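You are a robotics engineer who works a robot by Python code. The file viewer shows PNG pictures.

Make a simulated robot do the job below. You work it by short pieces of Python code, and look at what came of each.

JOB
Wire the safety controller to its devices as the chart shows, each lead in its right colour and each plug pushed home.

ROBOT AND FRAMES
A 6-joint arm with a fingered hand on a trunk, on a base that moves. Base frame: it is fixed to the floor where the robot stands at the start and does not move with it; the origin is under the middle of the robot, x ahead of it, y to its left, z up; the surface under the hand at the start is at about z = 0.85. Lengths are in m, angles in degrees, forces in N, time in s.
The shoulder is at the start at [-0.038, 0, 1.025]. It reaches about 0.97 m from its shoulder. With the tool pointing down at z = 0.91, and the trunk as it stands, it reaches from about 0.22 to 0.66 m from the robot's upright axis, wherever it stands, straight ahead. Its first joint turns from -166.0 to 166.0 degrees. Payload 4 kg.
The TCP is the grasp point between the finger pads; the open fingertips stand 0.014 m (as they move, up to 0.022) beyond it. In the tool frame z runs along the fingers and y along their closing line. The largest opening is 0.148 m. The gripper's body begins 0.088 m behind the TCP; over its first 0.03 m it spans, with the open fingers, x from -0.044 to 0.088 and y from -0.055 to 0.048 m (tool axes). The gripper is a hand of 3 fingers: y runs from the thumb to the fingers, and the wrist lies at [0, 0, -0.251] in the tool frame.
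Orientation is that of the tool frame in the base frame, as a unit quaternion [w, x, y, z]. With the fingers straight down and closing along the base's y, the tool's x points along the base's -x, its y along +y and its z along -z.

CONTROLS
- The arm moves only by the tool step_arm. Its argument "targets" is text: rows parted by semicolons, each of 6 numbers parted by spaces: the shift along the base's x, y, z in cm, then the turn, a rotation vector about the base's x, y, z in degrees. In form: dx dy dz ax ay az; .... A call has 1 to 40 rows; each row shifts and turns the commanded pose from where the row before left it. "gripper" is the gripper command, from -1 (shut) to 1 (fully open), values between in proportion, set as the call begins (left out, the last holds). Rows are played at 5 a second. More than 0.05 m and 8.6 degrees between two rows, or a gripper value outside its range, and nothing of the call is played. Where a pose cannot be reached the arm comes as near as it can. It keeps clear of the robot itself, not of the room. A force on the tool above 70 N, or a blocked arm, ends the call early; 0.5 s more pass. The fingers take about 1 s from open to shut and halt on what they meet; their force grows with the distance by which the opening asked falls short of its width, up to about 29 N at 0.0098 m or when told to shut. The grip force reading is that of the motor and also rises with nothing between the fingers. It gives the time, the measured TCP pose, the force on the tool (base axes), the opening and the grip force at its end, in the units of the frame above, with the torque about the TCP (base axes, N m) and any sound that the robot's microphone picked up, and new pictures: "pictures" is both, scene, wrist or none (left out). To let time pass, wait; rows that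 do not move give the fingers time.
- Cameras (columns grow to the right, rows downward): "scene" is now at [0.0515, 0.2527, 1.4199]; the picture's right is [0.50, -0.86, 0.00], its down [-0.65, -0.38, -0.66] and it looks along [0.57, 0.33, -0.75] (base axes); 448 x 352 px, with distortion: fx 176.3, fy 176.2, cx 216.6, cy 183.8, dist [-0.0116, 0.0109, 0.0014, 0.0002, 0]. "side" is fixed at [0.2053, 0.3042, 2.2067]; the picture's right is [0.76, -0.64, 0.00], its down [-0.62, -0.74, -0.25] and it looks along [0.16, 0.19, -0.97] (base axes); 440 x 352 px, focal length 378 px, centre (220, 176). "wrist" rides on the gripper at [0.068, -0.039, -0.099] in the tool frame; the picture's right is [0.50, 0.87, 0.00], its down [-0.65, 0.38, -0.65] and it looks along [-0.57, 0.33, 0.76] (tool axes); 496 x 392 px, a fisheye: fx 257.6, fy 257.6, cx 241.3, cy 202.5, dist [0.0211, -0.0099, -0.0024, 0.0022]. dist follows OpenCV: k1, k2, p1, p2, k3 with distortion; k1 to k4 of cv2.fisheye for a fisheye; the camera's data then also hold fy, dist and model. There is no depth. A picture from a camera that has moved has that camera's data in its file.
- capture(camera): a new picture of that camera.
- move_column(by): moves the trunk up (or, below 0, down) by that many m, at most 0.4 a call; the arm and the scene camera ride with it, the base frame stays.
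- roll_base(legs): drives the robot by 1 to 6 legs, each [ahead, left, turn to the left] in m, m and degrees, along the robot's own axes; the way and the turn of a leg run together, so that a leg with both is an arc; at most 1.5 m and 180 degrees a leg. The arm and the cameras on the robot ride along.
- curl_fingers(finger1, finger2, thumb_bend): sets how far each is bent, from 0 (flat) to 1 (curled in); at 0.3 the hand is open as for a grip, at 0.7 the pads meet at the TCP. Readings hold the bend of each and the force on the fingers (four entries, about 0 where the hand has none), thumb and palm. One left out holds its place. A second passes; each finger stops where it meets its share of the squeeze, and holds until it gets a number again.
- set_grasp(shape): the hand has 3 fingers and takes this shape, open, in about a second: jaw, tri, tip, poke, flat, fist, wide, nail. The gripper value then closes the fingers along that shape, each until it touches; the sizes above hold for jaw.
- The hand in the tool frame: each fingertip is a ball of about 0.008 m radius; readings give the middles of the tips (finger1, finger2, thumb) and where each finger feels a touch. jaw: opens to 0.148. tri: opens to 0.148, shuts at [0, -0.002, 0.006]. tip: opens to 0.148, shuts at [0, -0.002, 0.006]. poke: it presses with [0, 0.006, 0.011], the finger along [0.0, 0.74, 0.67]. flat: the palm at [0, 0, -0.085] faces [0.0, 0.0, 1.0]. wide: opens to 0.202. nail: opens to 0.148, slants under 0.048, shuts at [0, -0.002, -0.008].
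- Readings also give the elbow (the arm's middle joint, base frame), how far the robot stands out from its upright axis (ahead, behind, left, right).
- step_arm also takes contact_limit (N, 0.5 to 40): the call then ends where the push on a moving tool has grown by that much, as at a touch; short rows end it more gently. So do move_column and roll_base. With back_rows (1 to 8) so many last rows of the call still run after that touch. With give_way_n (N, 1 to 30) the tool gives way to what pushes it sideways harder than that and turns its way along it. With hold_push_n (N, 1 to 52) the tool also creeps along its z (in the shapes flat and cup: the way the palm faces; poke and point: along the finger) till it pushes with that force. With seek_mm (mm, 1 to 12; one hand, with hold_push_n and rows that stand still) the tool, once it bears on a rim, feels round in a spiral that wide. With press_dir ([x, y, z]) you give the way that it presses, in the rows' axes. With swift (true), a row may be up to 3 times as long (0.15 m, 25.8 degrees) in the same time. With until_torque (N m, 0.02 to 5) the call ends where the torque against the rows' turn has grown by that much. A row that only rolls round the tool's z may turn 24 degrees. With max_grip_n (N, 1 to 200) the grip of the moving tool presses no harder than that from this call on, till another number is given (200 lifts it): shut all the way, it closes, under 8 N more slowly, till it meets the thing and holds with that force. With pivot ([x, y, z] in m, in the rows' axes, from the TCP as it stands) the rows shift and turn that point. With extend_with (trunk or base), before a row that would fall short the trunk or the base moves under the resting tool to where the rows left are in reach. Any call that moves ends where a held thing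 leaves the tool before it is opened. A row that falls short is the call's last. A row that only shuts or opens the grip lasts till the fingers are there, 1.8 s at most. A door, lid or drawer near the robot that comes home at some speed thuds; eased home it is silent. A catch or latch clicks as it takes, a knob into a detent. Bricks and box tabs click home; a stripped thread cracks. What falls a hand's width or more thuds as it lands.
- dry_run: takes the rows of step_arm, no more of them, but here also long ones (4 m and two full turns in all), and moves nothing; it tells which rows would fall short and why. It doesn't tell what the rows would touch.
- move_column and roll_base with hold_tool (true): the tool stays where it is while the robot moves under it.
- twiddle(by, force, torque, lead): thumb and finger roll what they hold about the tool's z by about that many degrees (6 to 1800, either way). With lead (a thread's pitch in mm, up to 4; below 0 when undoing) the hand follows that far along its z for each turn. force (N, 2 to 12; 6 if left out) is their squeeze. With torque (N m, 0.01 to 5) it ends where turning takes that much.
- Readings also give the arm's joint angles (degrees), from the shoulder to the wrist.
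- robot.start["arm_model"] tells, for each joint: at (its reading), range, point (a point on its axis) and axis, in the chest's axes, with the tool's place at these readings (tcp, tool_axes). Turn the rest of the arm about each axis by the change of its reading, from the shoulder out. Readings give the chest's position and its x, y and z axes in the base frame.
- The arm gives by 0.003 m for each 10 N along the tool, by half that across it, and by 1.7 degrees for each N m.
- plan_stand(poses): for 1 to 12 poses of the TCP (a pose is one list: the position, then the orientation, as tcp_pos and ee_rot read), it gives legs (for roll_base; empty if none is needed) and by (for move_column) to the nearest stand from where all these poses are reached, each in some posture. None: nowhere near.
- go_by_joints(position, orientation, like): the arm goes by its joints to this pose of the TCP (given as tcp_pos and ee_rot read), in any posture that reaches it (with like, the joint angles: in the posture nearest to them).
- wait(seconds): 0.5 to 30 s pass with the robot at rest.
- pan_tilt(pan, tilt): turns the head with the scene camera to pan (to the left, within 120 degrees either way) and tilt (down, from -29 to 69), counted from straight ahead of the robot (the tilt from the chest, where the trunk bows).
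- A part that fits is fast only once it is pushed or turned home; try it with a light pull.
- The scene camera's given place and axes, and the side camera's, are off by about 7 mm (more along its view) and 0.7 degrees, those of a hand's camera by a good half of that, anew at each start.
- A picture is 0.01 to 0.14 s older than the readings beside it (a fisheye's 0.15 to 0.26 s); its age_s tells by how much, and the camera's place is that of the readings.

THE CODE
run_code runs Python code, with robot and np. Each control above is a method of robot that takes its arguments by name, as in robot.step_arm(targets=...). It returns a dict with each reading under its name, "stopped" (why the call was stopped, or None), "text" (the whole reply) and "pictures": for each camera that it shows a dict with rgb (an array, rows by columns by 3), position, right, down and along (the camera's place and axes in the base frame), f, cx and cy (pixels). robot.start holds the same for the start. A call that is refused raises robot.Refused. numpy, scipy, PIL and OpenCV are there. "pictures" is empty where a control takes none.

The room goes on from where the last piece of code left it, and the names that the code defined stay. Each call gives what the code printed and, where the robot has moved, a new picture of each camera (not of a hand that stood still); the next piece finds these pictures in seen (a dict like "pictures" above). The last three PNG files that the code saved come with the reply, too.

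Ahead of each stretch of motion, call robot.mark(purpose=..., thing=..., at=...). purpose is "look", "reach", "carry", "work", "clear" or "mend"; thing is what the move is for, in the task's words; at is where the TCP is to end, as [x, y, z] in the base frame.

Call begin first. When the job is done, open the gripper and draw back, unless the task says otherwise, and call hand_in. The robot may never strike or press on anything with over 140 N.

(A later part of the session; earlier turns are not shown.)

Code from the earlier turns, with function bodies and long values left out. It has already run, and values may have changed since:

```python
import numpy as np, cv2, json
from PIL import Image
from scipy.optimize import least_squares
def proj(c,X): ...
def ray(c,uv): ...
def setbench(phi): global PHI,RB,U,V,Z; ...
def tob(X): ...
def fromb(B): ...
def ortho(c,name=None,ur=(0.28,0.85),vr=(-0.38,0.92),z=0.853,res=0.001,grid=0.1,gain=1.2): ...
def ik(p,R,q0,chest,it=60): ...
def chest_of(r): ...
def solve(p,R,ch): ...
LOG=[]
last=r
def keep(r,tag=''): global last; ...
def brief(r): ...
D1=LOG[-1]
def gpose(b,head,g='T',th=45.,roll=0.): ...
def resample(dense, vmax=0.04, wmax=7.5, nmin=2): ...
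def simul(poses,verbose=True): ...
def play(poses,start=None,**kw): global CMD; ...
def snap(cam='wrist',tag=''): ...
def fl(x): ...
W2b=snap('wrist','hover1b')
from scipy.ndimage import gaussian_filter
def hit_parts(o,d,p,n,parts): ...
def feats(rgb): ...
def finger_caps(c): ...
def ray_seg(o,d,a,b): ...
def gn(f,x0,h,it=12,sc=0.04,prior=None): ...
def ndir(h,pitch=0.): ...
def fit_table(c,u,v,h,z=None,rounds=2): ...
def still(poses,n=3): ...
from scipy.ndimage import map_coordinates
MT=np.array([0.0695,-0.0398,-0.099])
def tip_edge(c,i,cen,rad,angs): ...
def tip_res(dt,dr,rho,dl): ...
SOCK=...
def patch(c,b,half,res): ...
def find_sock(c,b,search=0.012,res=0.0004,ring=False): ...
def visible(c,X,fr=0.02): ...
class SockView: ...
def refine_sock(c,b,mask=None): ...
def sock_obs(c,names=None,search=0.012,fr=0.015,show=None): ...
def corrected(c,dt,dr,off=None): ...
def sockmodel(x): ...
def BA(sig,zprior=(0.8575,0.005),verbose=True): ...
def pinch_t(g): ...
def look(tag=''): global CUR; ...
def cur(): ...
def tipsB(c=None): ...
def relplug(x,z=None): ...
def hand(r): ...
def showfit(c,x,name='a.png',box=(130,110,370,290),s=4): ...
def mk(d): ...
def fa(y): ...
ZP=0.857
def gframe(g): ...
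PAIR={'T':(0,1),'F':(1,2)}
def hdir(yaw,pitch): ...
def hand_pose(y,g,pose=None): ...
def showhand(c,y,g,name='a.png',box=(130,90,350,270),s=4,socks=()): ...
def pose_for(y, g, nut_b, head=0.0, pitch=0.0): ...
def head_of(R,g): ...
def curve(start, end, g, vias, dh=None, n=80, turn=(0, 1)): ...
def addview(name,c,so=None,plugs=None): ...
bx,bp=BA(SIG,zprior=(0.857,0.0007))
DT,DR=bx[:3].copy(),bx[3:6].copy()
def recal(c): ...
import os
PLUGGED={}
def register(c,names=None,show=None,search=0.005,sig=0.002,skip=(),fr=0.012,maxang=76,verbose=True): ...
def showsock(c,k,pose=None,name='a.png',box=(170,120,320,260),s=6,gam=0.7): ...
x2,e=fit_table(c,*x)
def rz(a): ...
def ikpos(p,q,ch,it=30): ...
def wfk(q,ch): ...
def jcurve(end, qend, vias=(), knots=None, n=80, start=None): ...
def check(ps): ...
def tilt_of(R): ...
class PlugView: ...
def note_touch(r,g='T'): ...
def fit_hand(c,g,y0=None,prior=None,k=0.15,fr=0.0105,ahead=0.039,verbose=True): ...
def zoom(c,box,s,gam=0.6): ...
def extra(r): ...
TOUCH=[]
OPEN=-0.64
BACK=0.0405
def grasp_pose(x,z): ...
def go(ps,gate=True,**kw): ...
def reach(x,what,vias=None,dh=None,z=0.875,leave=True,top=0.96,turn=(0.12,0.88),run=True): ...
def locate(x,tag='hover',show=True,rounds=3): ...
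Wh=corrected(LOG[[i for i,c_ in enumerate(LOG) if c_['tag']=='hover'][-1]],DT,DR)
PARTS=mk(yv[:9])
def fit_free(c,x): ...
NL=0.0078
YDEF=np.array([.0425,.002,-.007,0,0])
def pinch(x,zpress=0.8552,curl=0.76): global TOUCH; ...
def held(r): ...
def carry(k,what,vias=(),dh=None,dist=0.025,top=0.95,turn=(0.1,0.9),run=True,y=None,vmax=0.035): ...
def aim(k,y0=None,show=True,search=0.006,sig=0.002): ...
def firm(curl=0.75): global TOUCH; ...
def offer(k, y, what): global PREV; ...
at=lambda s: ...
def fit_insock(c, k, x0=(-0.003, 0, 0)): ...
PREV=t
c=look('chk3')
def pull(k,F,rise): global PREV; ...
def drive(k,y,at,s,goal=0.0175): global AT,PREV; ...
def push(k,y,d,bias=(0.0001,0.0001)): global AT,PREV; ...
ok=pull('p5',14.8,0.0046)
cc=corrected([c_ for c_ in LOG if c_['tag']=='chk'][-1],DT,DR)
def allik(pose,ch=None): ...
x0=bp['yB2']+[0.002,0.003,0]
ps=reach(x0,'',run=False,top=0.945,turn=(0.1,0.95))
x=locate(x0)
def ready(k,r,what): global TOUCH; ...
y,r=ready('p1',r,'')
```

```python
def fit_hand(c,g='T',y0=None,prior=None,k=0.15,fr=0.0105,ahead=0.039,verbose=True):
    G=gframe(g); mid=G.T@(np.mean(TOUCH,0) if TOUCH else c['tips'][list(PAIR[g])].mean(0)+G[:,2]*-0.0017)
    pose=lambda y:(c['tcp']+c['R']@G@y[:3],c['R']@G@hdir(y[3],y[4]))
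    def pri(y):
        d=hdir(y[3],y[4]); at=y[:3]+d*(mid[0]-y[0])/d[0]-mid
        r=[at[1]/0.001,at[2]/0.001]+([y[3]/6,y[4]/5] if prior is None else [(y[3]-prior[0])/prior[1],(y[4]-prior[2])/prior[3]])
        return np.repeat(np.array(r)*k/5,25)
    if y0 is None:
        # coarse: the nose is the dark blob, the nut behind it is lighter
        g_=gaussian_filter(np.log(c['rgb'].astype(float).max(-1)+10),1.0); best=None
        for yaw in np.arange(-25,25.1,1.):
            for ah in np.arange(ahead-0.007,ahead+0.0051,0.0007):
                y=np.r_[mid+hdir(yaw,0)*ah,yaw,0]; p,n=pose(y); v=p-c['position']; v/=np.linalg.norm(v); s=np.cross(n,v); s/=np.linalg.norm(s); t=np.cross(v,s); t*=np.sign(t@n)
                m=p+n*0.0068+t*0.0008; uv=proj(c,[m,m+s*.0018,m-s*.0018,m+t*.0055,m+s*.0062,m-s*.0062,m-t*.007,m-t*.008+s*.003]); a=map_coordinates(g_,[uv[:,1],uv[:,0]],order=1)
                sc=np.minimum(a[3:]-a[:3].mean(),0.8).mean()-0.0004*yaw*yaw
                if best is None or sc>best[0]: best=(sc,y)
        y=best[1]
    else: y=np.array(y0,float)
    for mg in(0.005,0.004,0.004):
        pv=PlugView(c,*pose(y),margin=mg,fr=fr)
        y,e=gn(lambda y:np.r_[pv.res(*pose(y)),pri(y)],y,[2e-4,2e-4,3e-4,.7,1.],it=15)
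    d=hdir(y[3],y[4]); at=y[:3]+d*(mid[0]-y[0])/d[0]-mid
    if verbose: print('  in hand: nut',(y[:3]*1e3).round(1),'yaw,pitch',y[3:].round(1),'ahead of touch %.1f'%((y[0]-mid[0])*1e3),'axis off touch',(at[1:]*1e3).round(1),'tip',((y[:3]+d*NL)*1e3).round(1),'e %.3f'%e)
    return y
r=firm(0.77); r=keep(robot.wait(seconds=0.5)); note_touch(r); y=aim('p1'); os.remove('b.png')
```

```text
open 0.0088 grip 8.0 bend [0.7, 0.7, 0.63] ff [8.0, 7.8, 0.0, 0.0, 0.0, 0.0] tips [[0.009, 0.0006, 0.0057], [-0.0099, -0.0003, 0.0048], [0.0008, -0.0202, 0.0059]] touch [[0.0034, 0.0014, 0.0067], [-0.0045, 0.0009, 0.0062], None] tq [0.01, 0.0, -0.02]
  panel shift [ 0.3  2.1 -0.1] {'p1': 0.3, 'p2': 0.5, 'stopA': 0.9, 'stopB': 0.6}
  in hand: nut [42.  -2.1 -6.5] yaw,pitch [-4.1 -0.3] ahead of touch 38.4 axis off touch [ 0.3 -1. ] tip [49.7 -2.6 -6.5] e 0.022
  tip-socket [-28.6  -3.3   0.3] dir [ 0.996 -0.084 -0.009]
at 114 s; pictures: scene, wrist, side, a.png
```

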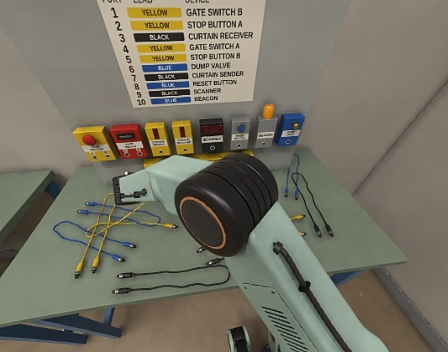

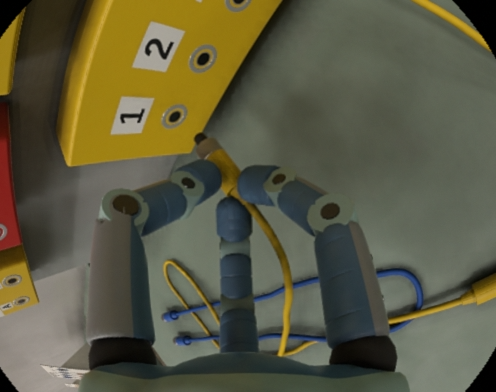

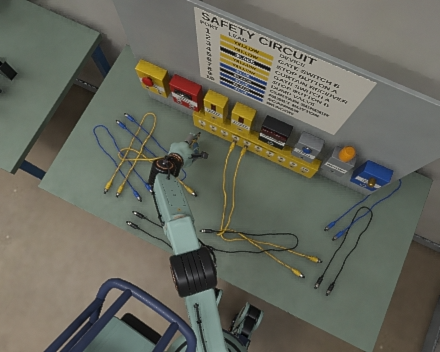

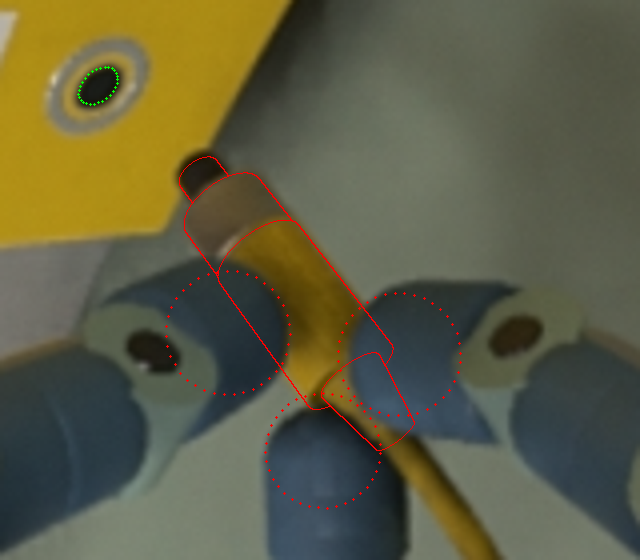

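```python
NL=0.0085; PARTS[0]=(0,0.008,0.0035,0.0035)
y=fit_hand(corrected(LOG[-1],DT,DR),'T',y)
d=offer('p1',y,'yellow plug into port 1')
```

```text
in hand: nut [42.1 -1.6 -7.2] yaw,pitch [-3.2 -1.4] ahead of touch 38.5 axis off touch [ 0.2 -1. ] tip [50.6 -2.  -7.4] e 0.022
rows 9 endJ [-40.  38.  79. -70.  33. -92.] margin [122.  80.  66.  94.  78.  80.] min|J6| 33 err 0.0000 wrist umax 0.522
t 116.2 stop None tcpB [0.7046 0.4708 0.9213] F [-0.9  1.6 -0.6] J [-40.1, 37.4, 78.9, -69.5, 33.0, -92.1]
  off [ 1.4 -1.2  1. ] mm [ 0.18 -0.07  0.35] deg
  panel shift [-1.1  2.2  0.1] {'p2': 0.0, 'p3': 0.2, 'stopB': 0.6}
  tip-socket [-0.8 -0.8  0.2] F [-0.3  1.1  0. ]
at 117 s; pictures: scene, wrist, side, a.png
```

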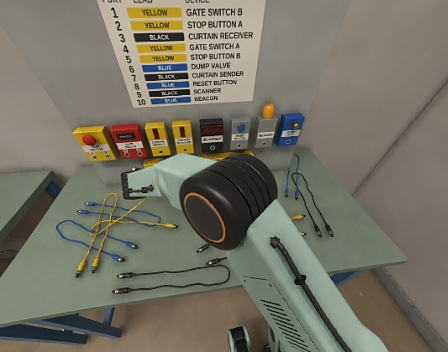

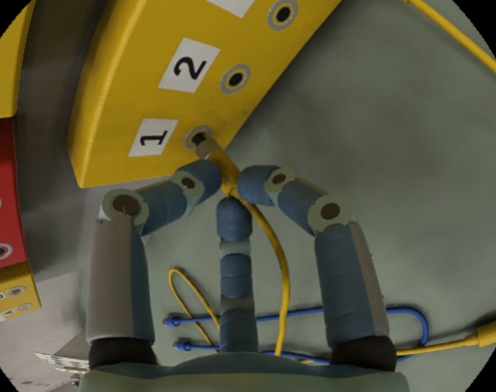

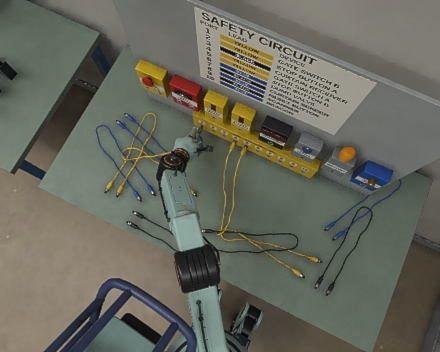

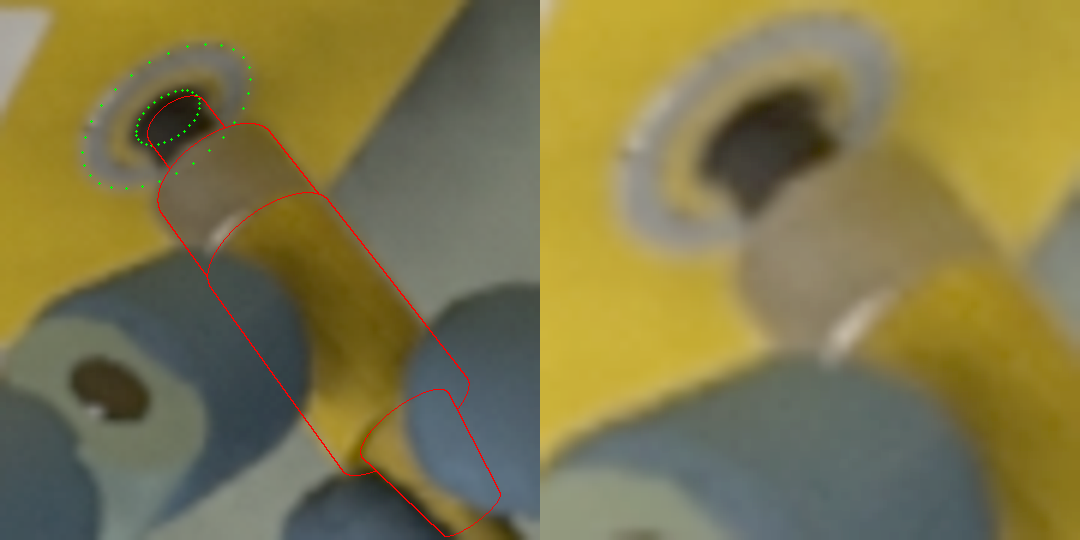

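```python
d[1]=-0.0003; ok=push('p1',y,d); print(ok)
if ok: PLUGGED['p1']='yB'
```

```text
t 121.3 stop None tcpB [0.7087 0.471  0.9225] F [-7.4  1.1  0.2] J [-39.8, 38.0, 77.2, -67.7, 33.1, -94.3]
  off [-0.6 -0.5  0.6] mm [-0.05  0.11  0.04] deg
  entry force [-7.   0.3  0. ] [9.6, 9.0] gap 4.1 [-5.2  6.3] e 0.029
t 122.8 stop None tcpB [0.7174 0.4703 0.9254] F [-14.9   0.3   1.6] J [-39.2, 38.8, 74.9, -65.2, 33.3, -97.4]
  off [-3.4 -1.2  0.6] mm [ 0.02  0.28 -0.04] deg
  push 14.9 N snap [13.2, 11.4]
t 124.1 stop None tcpB [0.7114 0.4686 0.9224] F [4.4 1.6 0.8] J [-39.6, 38.1, 77.3, -68.4, 32.9, -93.8]
  off [ 3.4 -3.   1.8] mm [ 0.18 -0.23 -0.  ] deg
  panel shift [-0.7  2.1  0.8] {'p2': 0.1, 'p3': 0.1, 'stopB': 0.6}
  pull 4.1 N None gap -0.3 mm yaw,pitch [-0.2  1.8] e 0.030
True
at 125 s; pictures: scene, wrist, side, a.png
```

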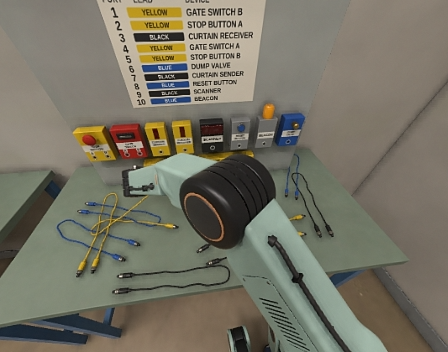

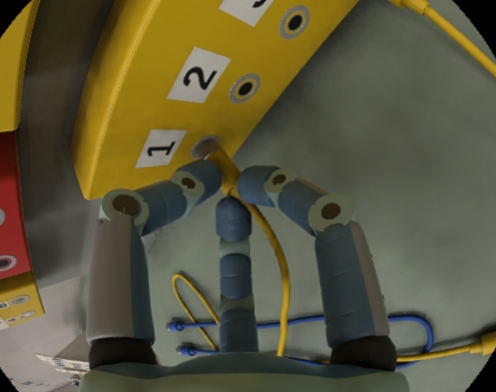

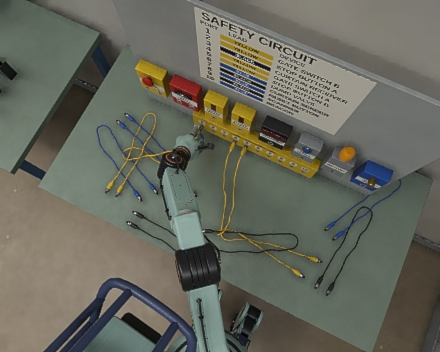

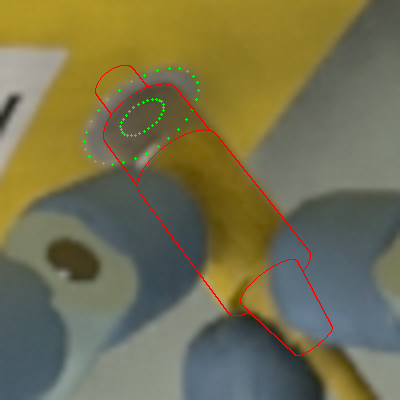

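```python
def grasp_pose(x,z,th=45.,back=None):
    n=ndir(x[2]); b=tob(fromb([x[0],x[1],0])+n*(.021-(BACK if back is None else back))); return gpose([b[0],b[1],z],x[2],'T',th)
def clearance(ps):
    # nearest approach of palm, wrist, camera and thumb to the face of the devices (u only)
    out=[]
    for p,R in ps:
        pts=[(p+R@[0,0,-.11],.058),(p+R@[0,0,-.251],.057),(p+R@MT,.028),(p+R@[0,-.02,.006],.009)]
        out.append([SOCK['p5'][0]-(tob(a)[0]+r_) for a,r_ in pts])
    print('  clearance palm, wrist, camera, thumb',np.min(out,0).round(3),'lowest tcp %.3f'%min(p[2] for p,R in ps))
x0=bp['bC1'].copy(); p,R=cur(); b=tob(p); end=grasp_pose(x0,0.885,4.,0.039); e=tob(end[0])
ps=[(p,R)]+still(resample(curve((p,R),end,'T',[b+[-.012,0,.02],b+[-.05,-.01,.05],(0.57,0.2,0.98),(0.59,-0.04,0.955),e+[-.008,0,.03]],dh=-208,turn=(0.08,0.92)),vmax=0.035,wmax=8),4)
clearance(ps); robot.mark(purpose="reach",thing="blue lead's plug for port 6",at=fl(grasp_pose(x0,.858,4.,.039)[0]))
r=go(ps,gripper=OPEN)
r=keep(robot.curl_fingers(thumb_bend=0.3)); r=keep(robot.wait(seconds=0.5)); hand(r); x=locate(x0); print(tipsB())
```

```text
clearance palm, wrist, camera, thumb [0.049 0.041 0.054 0.015] lowest tcp 0.892
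rows 37 endJ [19. 36. 68.  4. 69.  8.] margin [118.  80.  64.  96.  31.  77.] min|J6| 33 err 0.0000 wrist umax 0.656
t 133.2 stop None tcpB [ 0.638  -0.0961  0.8894] F [ 0.4 -0.4  0.3] J [18.6, 36.0, 69.5, 4.4, 68.2, 7.5]
  off [-2.4  1.7 -2.6] mm [-0.02 -0.02  0.44] deg
open 0.0834 grip 0.2 bend [0.63, 0.63, 0.31] ff [0.0, 0.0, 0.0, 0.0, 0.0, 0.0] tips [[0.0175, 0.0108, 0.006], [-0.0185, 0.0104, 0.0056], [-0.0003, -0.0862, 0.0059]] touch None tq [0.0, 0.02, 0.02]
  plug [  0.6316  -0.0981 152.5441] e 0.014 tips rel [[-36.6, -19.5, 26.0], [-36.4, 16.5, 26.4]]
[[ 0.6544 -0.0879  0.883 ]
 [ 0.6376 -0.1198  0.8834]
 [ 0.5602 -0.0595  0.8896]]
at 136 s; pictures: scene, wrist, side, a.png
```

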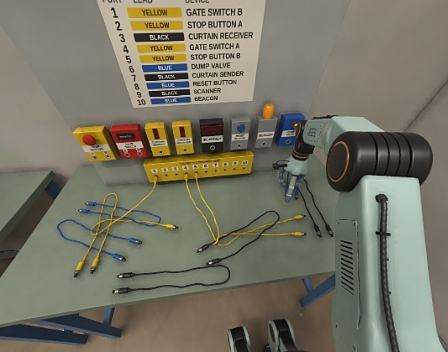

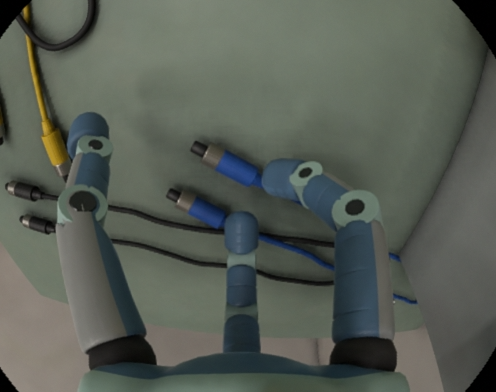

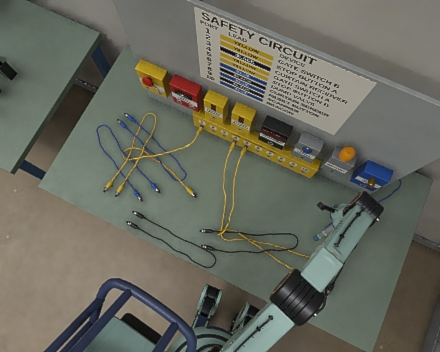

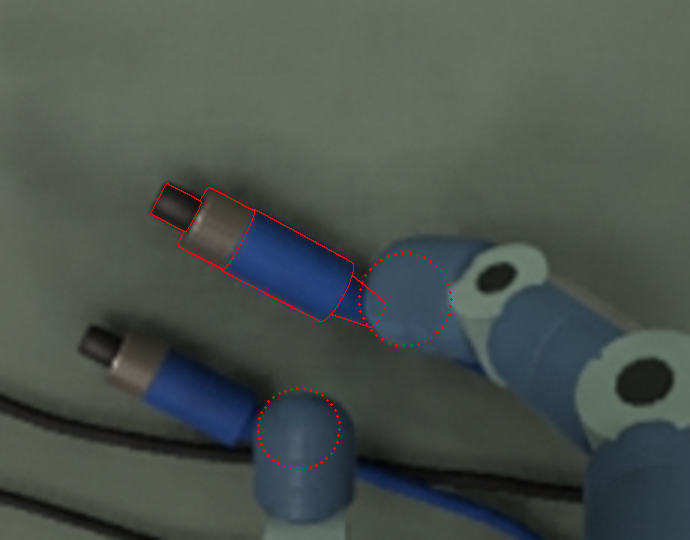

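```python
p,R=cur(); end=grasp_pose(x,0.857,4.,0.0412); print(tob(end[0]-p))
mid=(end[0]+Z*0.016,end[1]); r=play([(p*.4+mid[0]*.6,end[1]),mid,(end[0]+Z*.008,end[1])])
r=play([(end[0]+Z*d_,end[1]) for d_ in(.004,.0,-.002)],start=(end[0]+Z*.008,end[1]),contact_limit=3); hand(r)
r=keep(robot.curl_fingers(finger1=0.76,finger2=0.76)); brief(r); hand(r); assert held(r)
c=look('vpinch'); x2,e=fit_table(c,*x); print(x2,relplug(x2)); showfit(c,x2,box=(140,80,370,260),s=3)
z_down=cur()[0][2]; print(z_down)
```

```text
[ 0.0046 -0.0046 -0.0256]
t 140.2 stop None tcpB [ 0.6431 -0.1022  0.8733] F [-0.5 -0.1 -0.5] J [18.7, 38.1, 68.4, 4.5, 67.2, 7.7]
  off [1.4 1.2 1.3] mm [-0.   -0.12 -0.31] deg
t 141.7 stop stopped in row 3: the force on the tool changed by as much as was asked; the commanded pose now lies on the row's line, as far along as the tool got tcpB [ 0.6418 -0.1022  0.866 ] F [-0.2 -0.5  0.2] J [18.7, 38.4, 69.1, 4.5, 66.2, 7.7]
  off [0.1 1.1 4. ] mm [-0.   -0.12 -0.31] deg
open 0.083 grip 0.7 bend [0.63, 0.63, 0.31] ff [0.0, 0.5, 0.0, 0.0, 0.1, 0.0] tips [[0.0175, 0.0108, 0.006], [-0.0185, 0.0104, 0.0056], [-0.0003, -0.0862, 0.0059]] touch [None, [-0.0152, 0.0141, 0.015], None] tq [-0.02, -0.03, 0.02]
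t 143.1 stop None tcpB [ 0.6417 -0.1023  0.8659] F [ 0.3 -0.7 -0.4] J [18.7, 38.4, 69.0, 4.5, 66.2, 7.7]
open 0.0715 grip 11.2 bend [0.73, 0.71, 0.31] ff [13.5, 9.8, 0.0, 0.0, 0.0, 0.1] tips [[0.0038, 0.0007, 0.0014], [-0.0091, 0.0003, 0.0022], [-0.0003, -0.0862, 0.0059]] touch [[0.0, 0.0007, 0.0093], [-0.0048, -0.0006, 0.0062], None] tq [0.0, 0.01, 0.02]
Traceback (most recent call last):
  File "code63", line 5, in <module>
    r=keep(robot.curl_fingers(finger1=0.76,finger2=0.76)); brief(r); hand(r); assert held(r)
                                                                                     ~~~~^^^
AssertionError
at 143 s; pictures: scene, wrist, side
```

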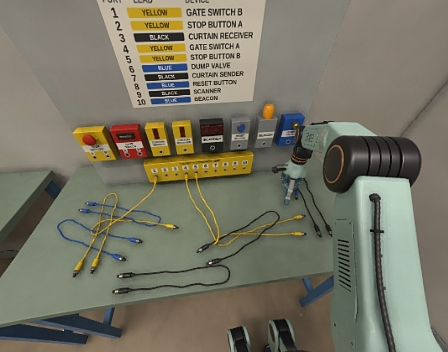

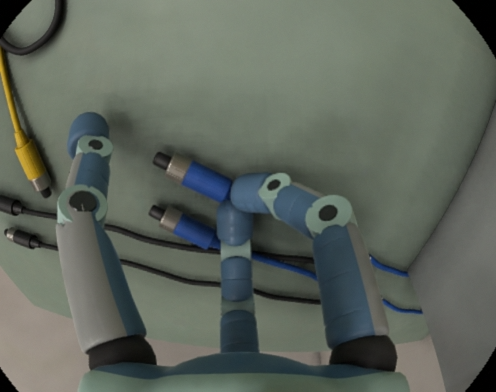

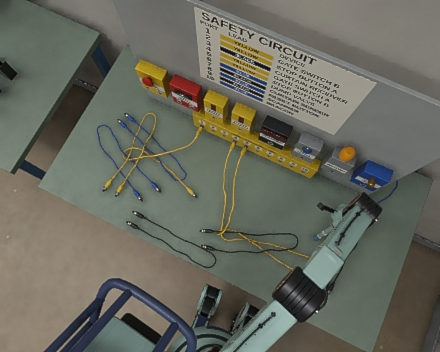

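```python
c0_=look('vpinch'); x2,e=fit_table(c0_,*x); print(x2,relplug(x2)); p,R=cur(); z_down=p[2]
robot.mark(purpose="carry",thing="blue lead's plug for port 6",at=fl(fromb([.585,.05,z_down])))
r=play(still([(p+Z*.005,R),(p+Z*.014+V*.002,R),(p+Z*.024+V*.008,R)],3)); hand(r); c=look('vlift')
Image.fromarray(np.hstack([zoom(c0_,(130,120,330,260),4,.8),zoom(c,(130,120,330,260),4,.8)])).save('a.png')
```

```text
[  0.6281  -0.0942 151.9336] [[-38.6  -3.    7.9]
 [-38.2   9.9   7.1]
 [ 48.4   1.7   9.4]]
t 148.2 stop None tcpB [ 0.6432 -0.0936  0.8909] F [ 1.  -0.4  0.5] J [18.1, 36.5, 68.4, 4.3, 68.7, 8.5]
  off [0.5 1.3 0.6] mm [-0.05 -0.05 -0.07] deg
open 0.0735 grip 0.0 bend [0.74, 0.8, 0.31] ff [0.0, 0.1, 0.0, 0.1, 0.0, 0.0] tips [[0.0, 0.0039, -0.0004], [0.0052, -0.0077, -0.0079], [0.0003, -0.0842, 0.0052]] touch None tq [0.01, 0.01, -0.02]
at 149 s; pictures: scene, wrist, side, a.png
```

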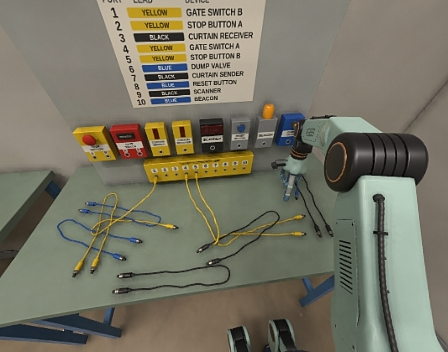

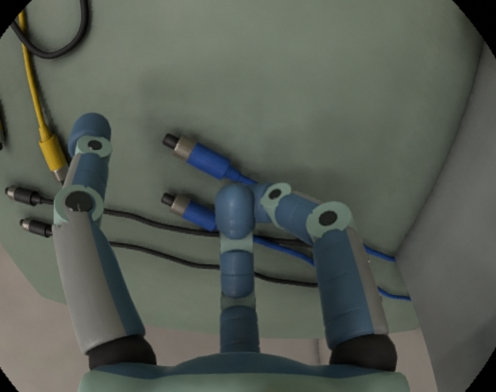

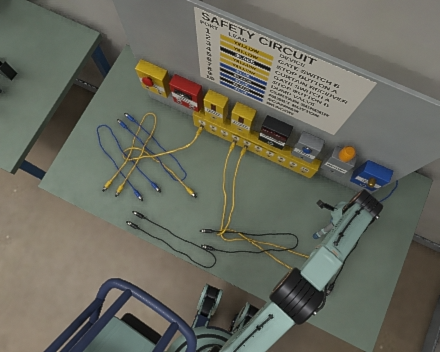

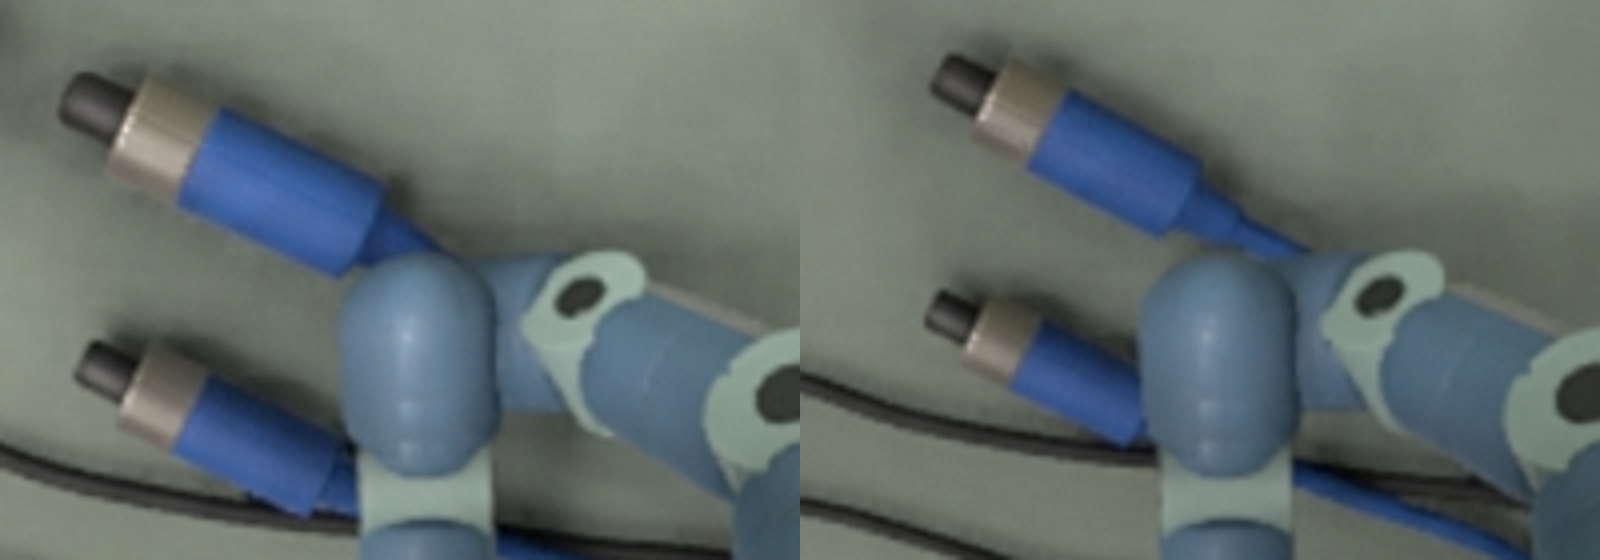

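```python
x,e=fit_table(c,*x2); print(x,e)
end=grasp_pose(x,0.857,4.,0.0275); end=(np.r_[end[0][:2],z_down-0.003],end[1])
robot.mark(purpose="mend",thing="blue lead's plug for port 6",at=fl(end[0]))
r=keep(robot.curl_fingers(finger1=0.6,finger2=0.6)); hand(r); c=look('vre'); x,e=fit_table(c,*x); print(x,e,relplug(x))
end=grasp_pose(x,0.857,4.,0.0275); end=(np.r_[end[0][:2],z_down-0.003],end[1]); p,R=cur()
r=play([(end[0]*.6+p*.4+Z*.012,end[1]),(end[0]+Z*.018,end[1]),(end[0]+Z*.009,end[1]),(end[0]+Z*.003,end[1]),end,end,end]); hand(r)
r=keep(robot.curl_fingers(finger1=0.69,finger2=0.69)); brief(r); hand(r)
c=look('vpinch2'); x2,e=fit_table(c,*x); print(x2,relplug(x2)); showfit(c,x2,box=(140,80,370,260),s=3)
```

```text
[  0.6282  -0.0962 147.7313] 0.03443380619627869
open 0.086 grip 0.0 bend [0.6, 0.6, 0.31] ff [0.1, 0.1, 0.1, 0.0, 0.1, 0.1] tips [[0.0224, 0.0123, 0.0061], [-0.023, 0.0125, 0.0066], [-0.0001, -0.0859, 0.0052]] touch None tq [0.01, -0.01, -0.07]
[  0.6284  -0.0954 152.2979] 0.04713042823511723 [[-45.4 -29.4  26.6]
 [-45.6  16.   26.1]
 [ 52.5  -6.9  34.3]]
t 155.7 stop None tcpB [ 0.6267 -0.0956  0.8672] F [-0.8 -0.5  7. ] J [18.7, 35.8, 74.2, 4.8, 63.9, 7.4]
  off [ 0.2 -1.2  3.9] mm [ 0.25 -0.15 -0.07] deg
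open 0.087 grip 4.2 bend [0.6, 0.6, 0.3] ff [2.6, 5.4, 0.0, 0.0, 0.1, 0.0] tips [[0.0237, 0.0137, 0.0056], [-0.0222, 0.0131, 0.0056], [-0.0001, -0.0859, 0.0052]] touch [[0.0201, 0.0171, 0.0153], [-0.0195, 0.0161, 0.015], None] tq [-0.06, -0.13, -0.01]
t 156.7 stop None tcpB [ 0.6262 -0.0951  0.8693] F [ 0.4 -0.3  9.8] J [18.7, 35.6, 74.1, 4.9, 63.9, 7.4]
open 0.0821 grip 6.0 bend [0.63, 0.64, 0.3] ff [5.4, 5.3, 0.0, 0.1, 0.0, 0.0] tips [[0.0175, 0.0098, 0.0083], [-0.0156, 0.0094, 0.0088], [-0.0001, -0.0859, 0.0052]] touch [[0.0145, 0.0145, 0.0173], [-0.012, 0.0132, 0.0171], None] tq [0.02, -0.14, -0.01]
[  0.6282  -0.094  156.061 ] [[-29.6 -14.5   1.9]
 [-26.9  18.5   1.2]
 [ 66.7  -3.4  11.2]]
at 157 s; pictures: scene, wrist, side, a.png
```

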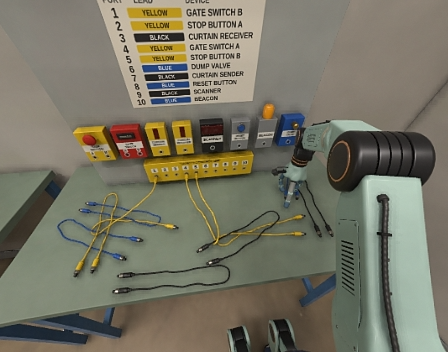

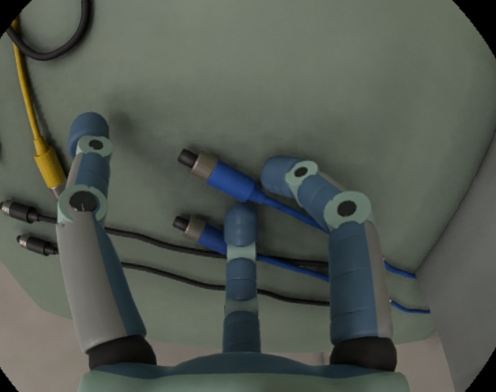

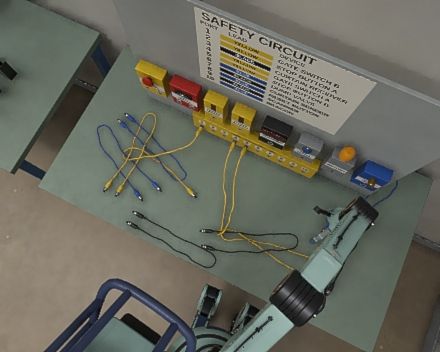

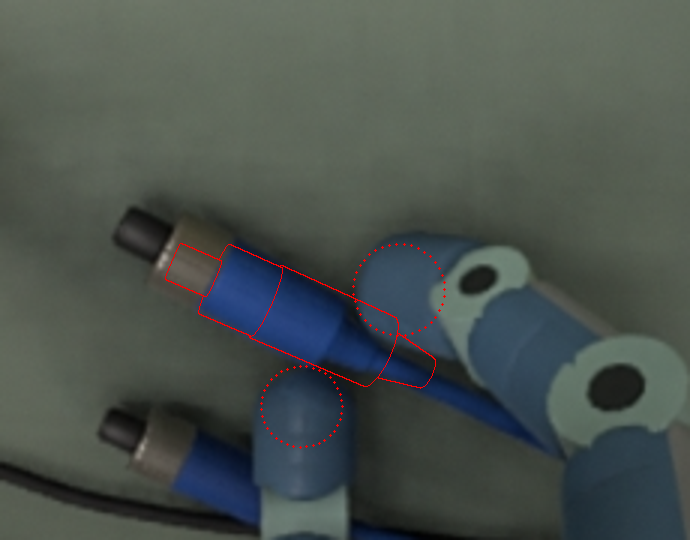

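```python
EXPECT={'y':(0.40,0.30),'b':(-0.38,-0.10),'k':(0.01,0.0)}
def coarse(c,x,col,ru=0.014,rh=20,step=0.0015):
    F=gaussian_filter(feats(c['rgb']),(0.6,0.6,0)); H,Wd=F.shape[:2]; ok=np.ones((H,Wd),bool)
    if c['name']=='wrist':
        gx,gy=np.meshgrid(np.arange(Wd),np.arange(H)); d=ray(c,np.c_[gx.ravel(),gy.ravel()]); o=np.array(c['position'])
        for a,b in finger_caps(c): ok&=(ray_seg(o,d,a,b)[0]>0.0105).reshape(H,Wd)
    pts={'body':[(a,l_) for a in(-.013,-.018,-.024,-.03) for l_ in(-.0045,0,.0045)]+[(-.037,0),(-.041,0)],'nut':[(a,l_) for a in(-.002,-.006) for l_ in(-.004,0,.004)],'nose':[(.0055,0),(.007,0),(.006,.0015),(.006,-.0015)],
         'out':[(a,l_) for a in(-.005,-.015,-.027) for l_ in(-.0105,.0105)]+[(.008,.0075),(.008,-.0075),(.015,0),(-.043,.008),(-.043,-.008)]}
    g=np.arange(-ru,ru+1e-9,step); uu,vv,hh=[a.ravel() for a in np.meshgrid(x[0]+g,x[1]+g,x[2]+np.arange(-rh,rh+.1,4.),indexing='ij')]; ca,sa=np.cos(np.radians(hh)),np.sin(np.radians(hh))
    def samp(ps):
        ps=np.array(ps); a=ps[:,0][None]+.021; l_=ps[:,1][None]; B=np.stack([uu[:,None]+ca[:,None]*a-sa[:,None]*l_,vv[:,None]+sa[:,None]*a+ca[:,None]*l_,np.full((len(uu),len(ps)),ZP)],-1)
        uv=np.round(proj(c,fromb(B.reshape(-1,3)))).astype(int); ins=(uv[:,0]>=0)&(uv[:,0]<Wd)&(uv[:,1]>=0)&(uv[:,1]<H); uv=np.clip(uv,0,[Wd-1,H-1])
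        return F[uv[:,1],uv[:,0]].reshape(len(uu),-1,3),(ok[uv[:,1],uv[:,0]]&ins).reshape(len(uu),-1)
    fo,mo=samp(pts['out']); T=np.median(fo[mo],0); L=T[2]
    ex={'body':np.r_[EXPECT[col],L-(0.06 if col=='k' else 0.02)],'nut':np.array([.06,.02,L]),'nose':np.array([.02,0,L-.08]),'out':T}; wt={'body':1.2,'nut':.8,'nose':.7,'out':1.}; tot=0
    for k,ps in pts.items():
        f,m=samp(ps); e=np.minimum(np.linalg.norm((f-ex[k])*[1,1,1.2 if k in('nut','out') else 2],axis=2),0.3); tot=tot+wt[k]*np.where(m,e,0.11).mean(1)
    i=tot.argmin(); return np.array([uu[i],vv[i],hh[i]])
def find_plug(c,x,col,**kw):
    x=coarse(c,x,col,**kw); x=np.array(x)
    for mg in(0.005,0.004):
        pv=PlugView(c,fromb([x[0],x[1],ZP])+ndir(x[2])*0.021,ndir(x[2]),margin=mg,fr=0.0105); st=0.5*np.linalg.norm(fromb([x[0],x[1],ZP])-c['position'])/c['f']
        x,e=gn(lambda x:pv.res(fromb([x[0],x[1],ZP])+ndir(x[2])*0.021,ndir(x[2])),x,[st,st,st/0.015*57])
    return x,e
def locate(x,col,tag='hover',show=True,**kw):
    c=look(tag); x2,e=find_plug(c,x,col,**kw); print('  plug',x2,'e %.3f'%e,'tips rel',relplug(x2)[:2].tolist())
    if show: showfit(c,x2,box=(140,80,370,260),s=3)
    return x2
x=locate(x2,'b')
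print(find_plug(Wh,[.37,-.07,-108],'y'),find_plug(corrected(W2b,DT,DR),[.445,-.12,165],'k'))
```

```text
plug [  0.6183  -0.0898 150.8059] e 0.017 tips rel [[-38.9, -16.3, 1.9], [-39.3, 16.8, 1.2]]
(array([  0.3786,  -0.0623, -99.1478]), 0.02261114913708811) (array([  0.4381,  -0.1274, 172.2877]), 0.014455162746807016)
at 161 s; pictures: a.png
```

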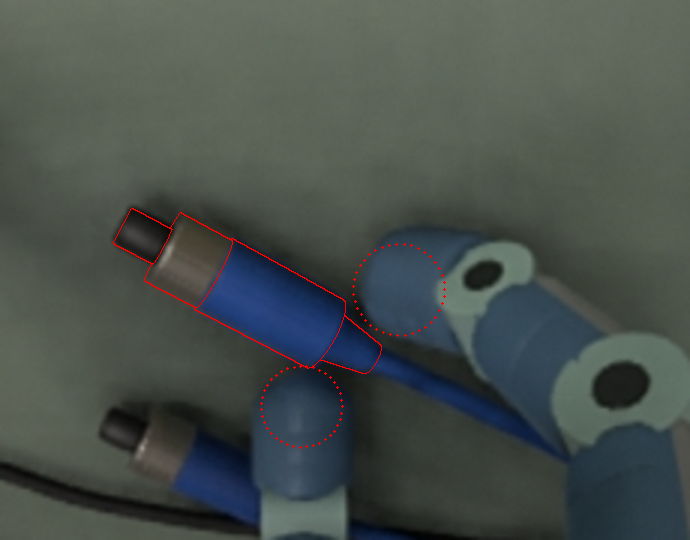

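```python
p,R=cur(); n=ndir(x[2]); print(p[2],z_down)
r=keep(robot.curl_fingers(finger1=0.615,finger2=0.615))
ps=[(p+Z*.004+n*.003,R),(p+Z*.004+n*.010,R),(p+Z*.002+n*.014,R),(p+n*.014+Z*.0005,R),(p+n*.014-Z*.001,R),(p+n*.014-Z*.0025,R)]
r=play(ps[:3],start=(p,R)); r=play(ps[3:],start=ps[2],contact_limit=2); hand(r)
r=keep(robot.curl_fingers(finger1=0.70,finger2=0.70)); brief(r); hand(r)
x2=locate(x,'b','vpinch3',ru=0.008,rh=8)
```

```text
0.8677501024844162 0.8662977989198251
t 166.2 stop None tcpB [ 0.6152 -0.0874  0.8683] F [ 0.8 -1.7  7.8] J [18.3, 33.5, 78.2, 4.6, 62.0, 7.7]
  off [ 1.9  1.2 -1.5] mm [-0.41  0.18  0.09] deg
t 167.4 stop stopped in row 2: the force on the tool changed by as much as was asked; the commanded pose now lies on the row's line, as far along as the tool got tcpB [ 0.615  -0.0872  0.8681] F [ 1.8 -0.8  4.8] J [18.3, 33.5, 78.1, 4.8, 62.2, 7.6]
  off [1.7 1.4 2.8] mm [-0.08  0.29  0.16] deg
open 0.0852 grip 2.5 bend [0.61, 0.63, 0.3] ff [0.0, 4.5, 0.0, 0.0, 0.1, 0.0] tips [[0.0212, 0.0124, 0.0058], [-0.0178, 0.0066, 0.008], [-0.0001, -0.0859, 0.0052]] touch [None, [-0.0151, 0.0092, 0.0182], None] tq [-0.05, -0.07, 0.0]
t 168.9 stop None tcpB [ 0.6169 -0.0878  0.8701] F [ 0.6  0.7 11.1] J [18.4, 33.5, 77.9, 5.2, 62.3, 7.3]
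open 0.0796 grip 12.7 bend [0.63, 0.71, 0.3] ff [17.8, 6.7, 0.1, 0.0, 0.0, 0.0] tips [[0.0154, 0.0079, 0.0095], [-0.008, -0.0014, 0.0051], [-0.0001, -0.0859, 0.0052]] touch [[0.0119, 0.0084, 0.0158], [-0.0037, 0.0001, 0.0079], None] tq [0.14, -0.13, -0.01]
  plug [  0.6212  -0.0827 112.6467] e 0.026 tips rel [[-19.4, -8.5, 3.6], [-27.4, 15.3, 8.4]]
at 169 s; pictures: scene, wrist, side, a.png
```

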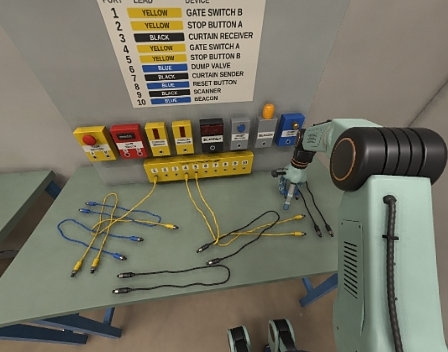

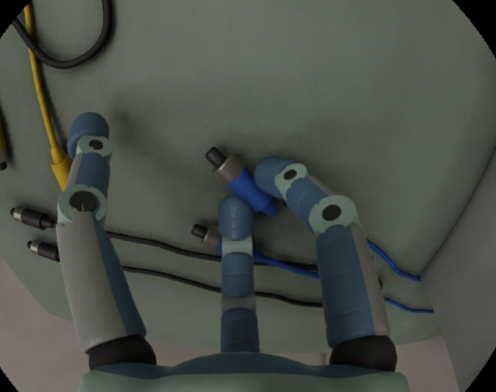

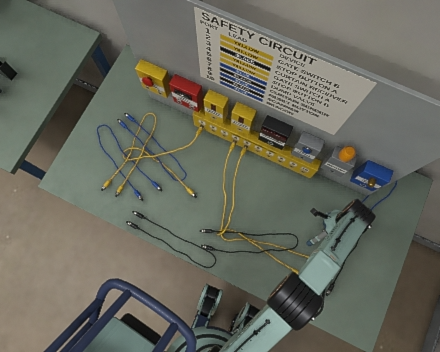

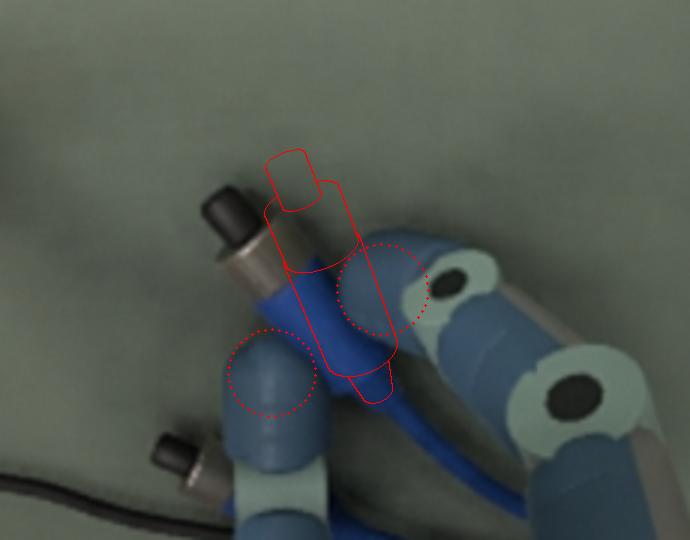

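```python
p,R=cur()
robot.mark(purpose="carry",thing="blue lead's plug for port 6",at=fl(fromb([.585,.05,z_down])))
r=play(still([(p+Z*.004,R),(p+Z*.012+V*.002,R),(p+Z*.024+V*.008,R)],3)); hand(r); c=look('vlift')
Image.fromarray(zoom(c,(130,110,330,260),3,.8)).save('a.png')
```

```text
t 170.7 stop stopped in row 2: the held thing left the tool; the commanded pose is now the measured one tcpB [ 0.6166 -0.0862  0.8729] F [0.5 2.3 7.6] J [18.4, 33.3, 77.7, 5.2, 62.6, 7.3]
  off [  1.7  -5.9 -21.6] mm [0.03 0.12 0.07] deg
open 0.0806 grip 6.2 bend [0.67, 0.74, 0.3] ff [3.3, 9.7, 0.0, 0.0, 0.0, 0.0] tips [[0.005, 0.0093, 0.0103], [-0.0008, 0.0002, -0.0001], [-0.0001, -0.0859, 0.0052]] touch [[0.0029, 0.0042, 0.0102], [0.0025, -0.0006, 0.008], None] tq [0.04, 0.03, 0.01]
at 171 s; pictures: scene, wrist, side, a.png
```

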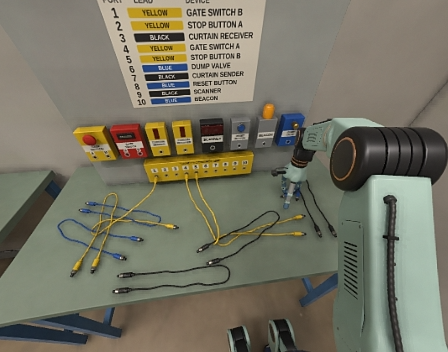

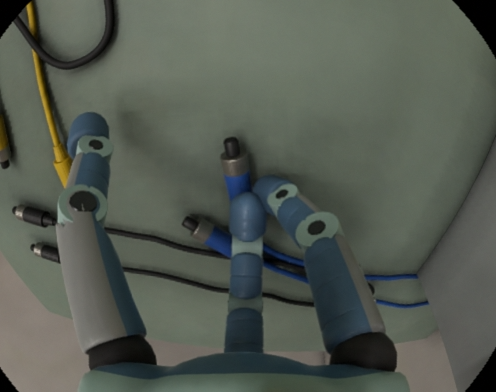

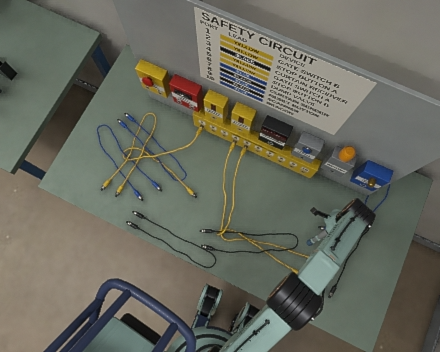

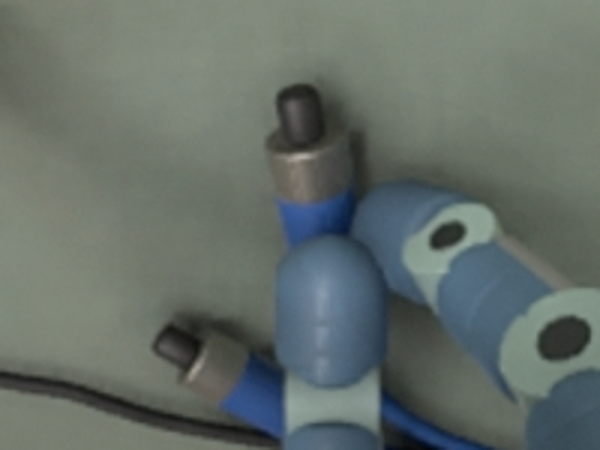

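```python
p,R=cur()
robot.mark(purpose="mend",thing="blue lead's plug for port 6",at=fl(p+Z*.05))
r=play([(p+Z*.008,R),(p+Z*.022,R)]); r=play(still([(p+Z*.04-U*.004,R),(p+Z*.055-U*.01,R)],3),start=(p+Z*.022,R),gripper=OPEN); hand(r)
c=look('blue'); ortho(c,'a.png',ur=(0.54,0.76),vr=(-0.22,0.0),z=ZP,res=0.0003,grid=0.02,gain=1.3)
x,e=find_plug(c,[.625,-.078,100],'b',ru=0.02,rh=32,step=.002); print(x,e); print(allik(grasp_pose(x,.857)))
```

```text
t 172.5 stop None tcpB [ 0.6158 -0.086   0.8915] F [-0.2 -0.4  0.3] J [18.5, 31.9, 76.9, 5.1, 64.9, 7.4]
  off [ 0.6  1.  -5.1] mm [ 0.08  0.21 -0.09] deg
t 174.2 stop None tcpB [ 0.6055 -0.0876  0.9239] F [ 0.2 -0.8 -0.5] J [19.1, 28.6, 77.3, 5.0, 67.8, 7.1]
  off [ 0.3 -0.7 -5.7] mm [ 0.08  0.21 -0.09] deg
open 0.0297 grip 2.5 bend [0.63, 0.63, 0.61] ff [0.0, 0.0, 0.1, 0.0, 0.0, 0.0] tips [[0.0178, 0.0107, 0.0059], [-0.0174, 0.0098, 0.0063], [0.0001, -0.0258, 0.0055]] touch None tq [-0.01, 0.04, 0.06]
[  0.6052  -0.0911 145.5962] 0.01424321374447608
(array([ 23.,  62.,  34.,  13., 116.,  12.]), np.float64(0.0357))
at 175 s; pictures: scene, wrist, side, a.png
```

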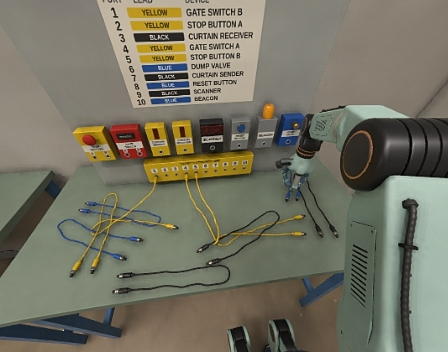

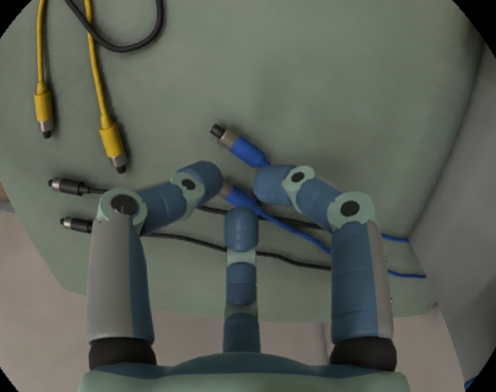

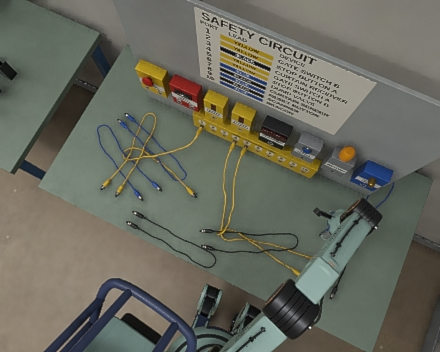

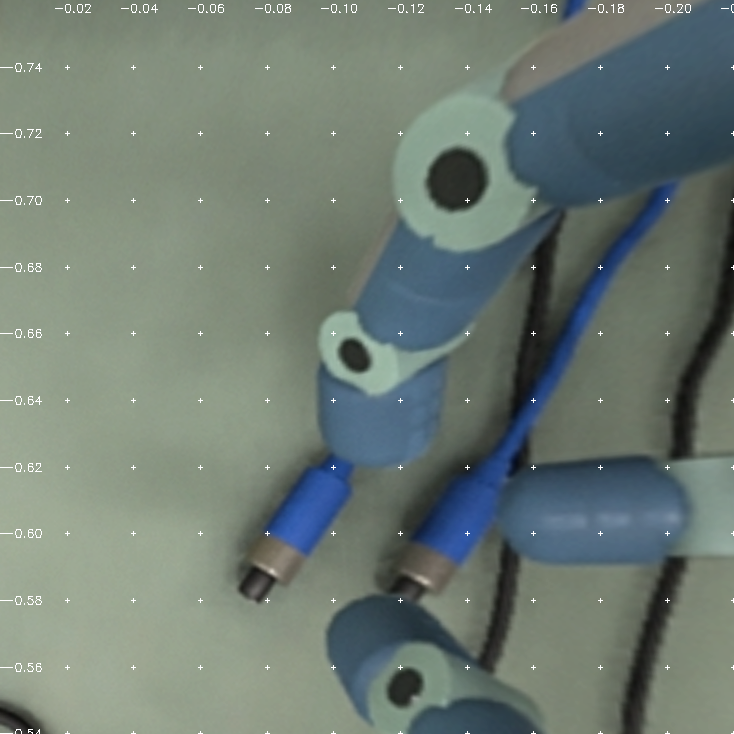

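```python
def fix_cam(c0,known,socks=()):
    # pose correction of a fixed or head camera from plugs at known places
    uvs=[];Xs=[]; x=np.zeros(6)
    for it in range(2):
        c=corrected(c0,x[:3],x[3:]); uvs=[];Xs=[]
        for k,(xx,col) in known.items():
            xf,e=find_plug(c,xx,col,ru=0.024 if it==0 else .006,rh=4,step=0.003 if it==0 else .002); uvs.append(proj(c,fromb([xf[0],xf[1],ZP]))[0]); Xs.append(fromb([xx[0],xx[1],ZP]))
        for X,uv in socks: Xs.append(X); uvs.append(uv)
        s=least_squares(lambda x:np.r_[(proj(corrected(c0,x[:3],x[3:]),Xs)-np.array(uvs)).ravel()/0.4,x[:3]/.008,x[3:]/.012],x,x_scale=1e-3,loss='soft_l1'); x=s.x
    print(x,np.linalg.norm(proj(corrected(c0,x[:3],x[3:]),Xs)-np.array(uvs),axis=1).round(1)); return x
known={k:(bp[k],k[0]) for k in('bA1','bA2','bB1','bB2','kA1','kB1','kC1','kC2','yB1','yB2','yC2','yD1','bC2')}
SIDE=fix_cam(D1,known)
def side(tag=''):
    c=snap('side',tag); return corrected(c,SIDE[:3],SIDE[3:])
Dn=side(); ortho(Dn,'a.png',z=0.855,gain=1.3);
```

```text
[-0.0015 -0.0003  0.0152 -0.0048  0.0023 -0.0075] [0.2 0.1 0.3 0.4 0.7 2.1 0.1 0.7 1.  1.4 0.1 0.1 0.3]
at 178 s; pictures: a.png
```

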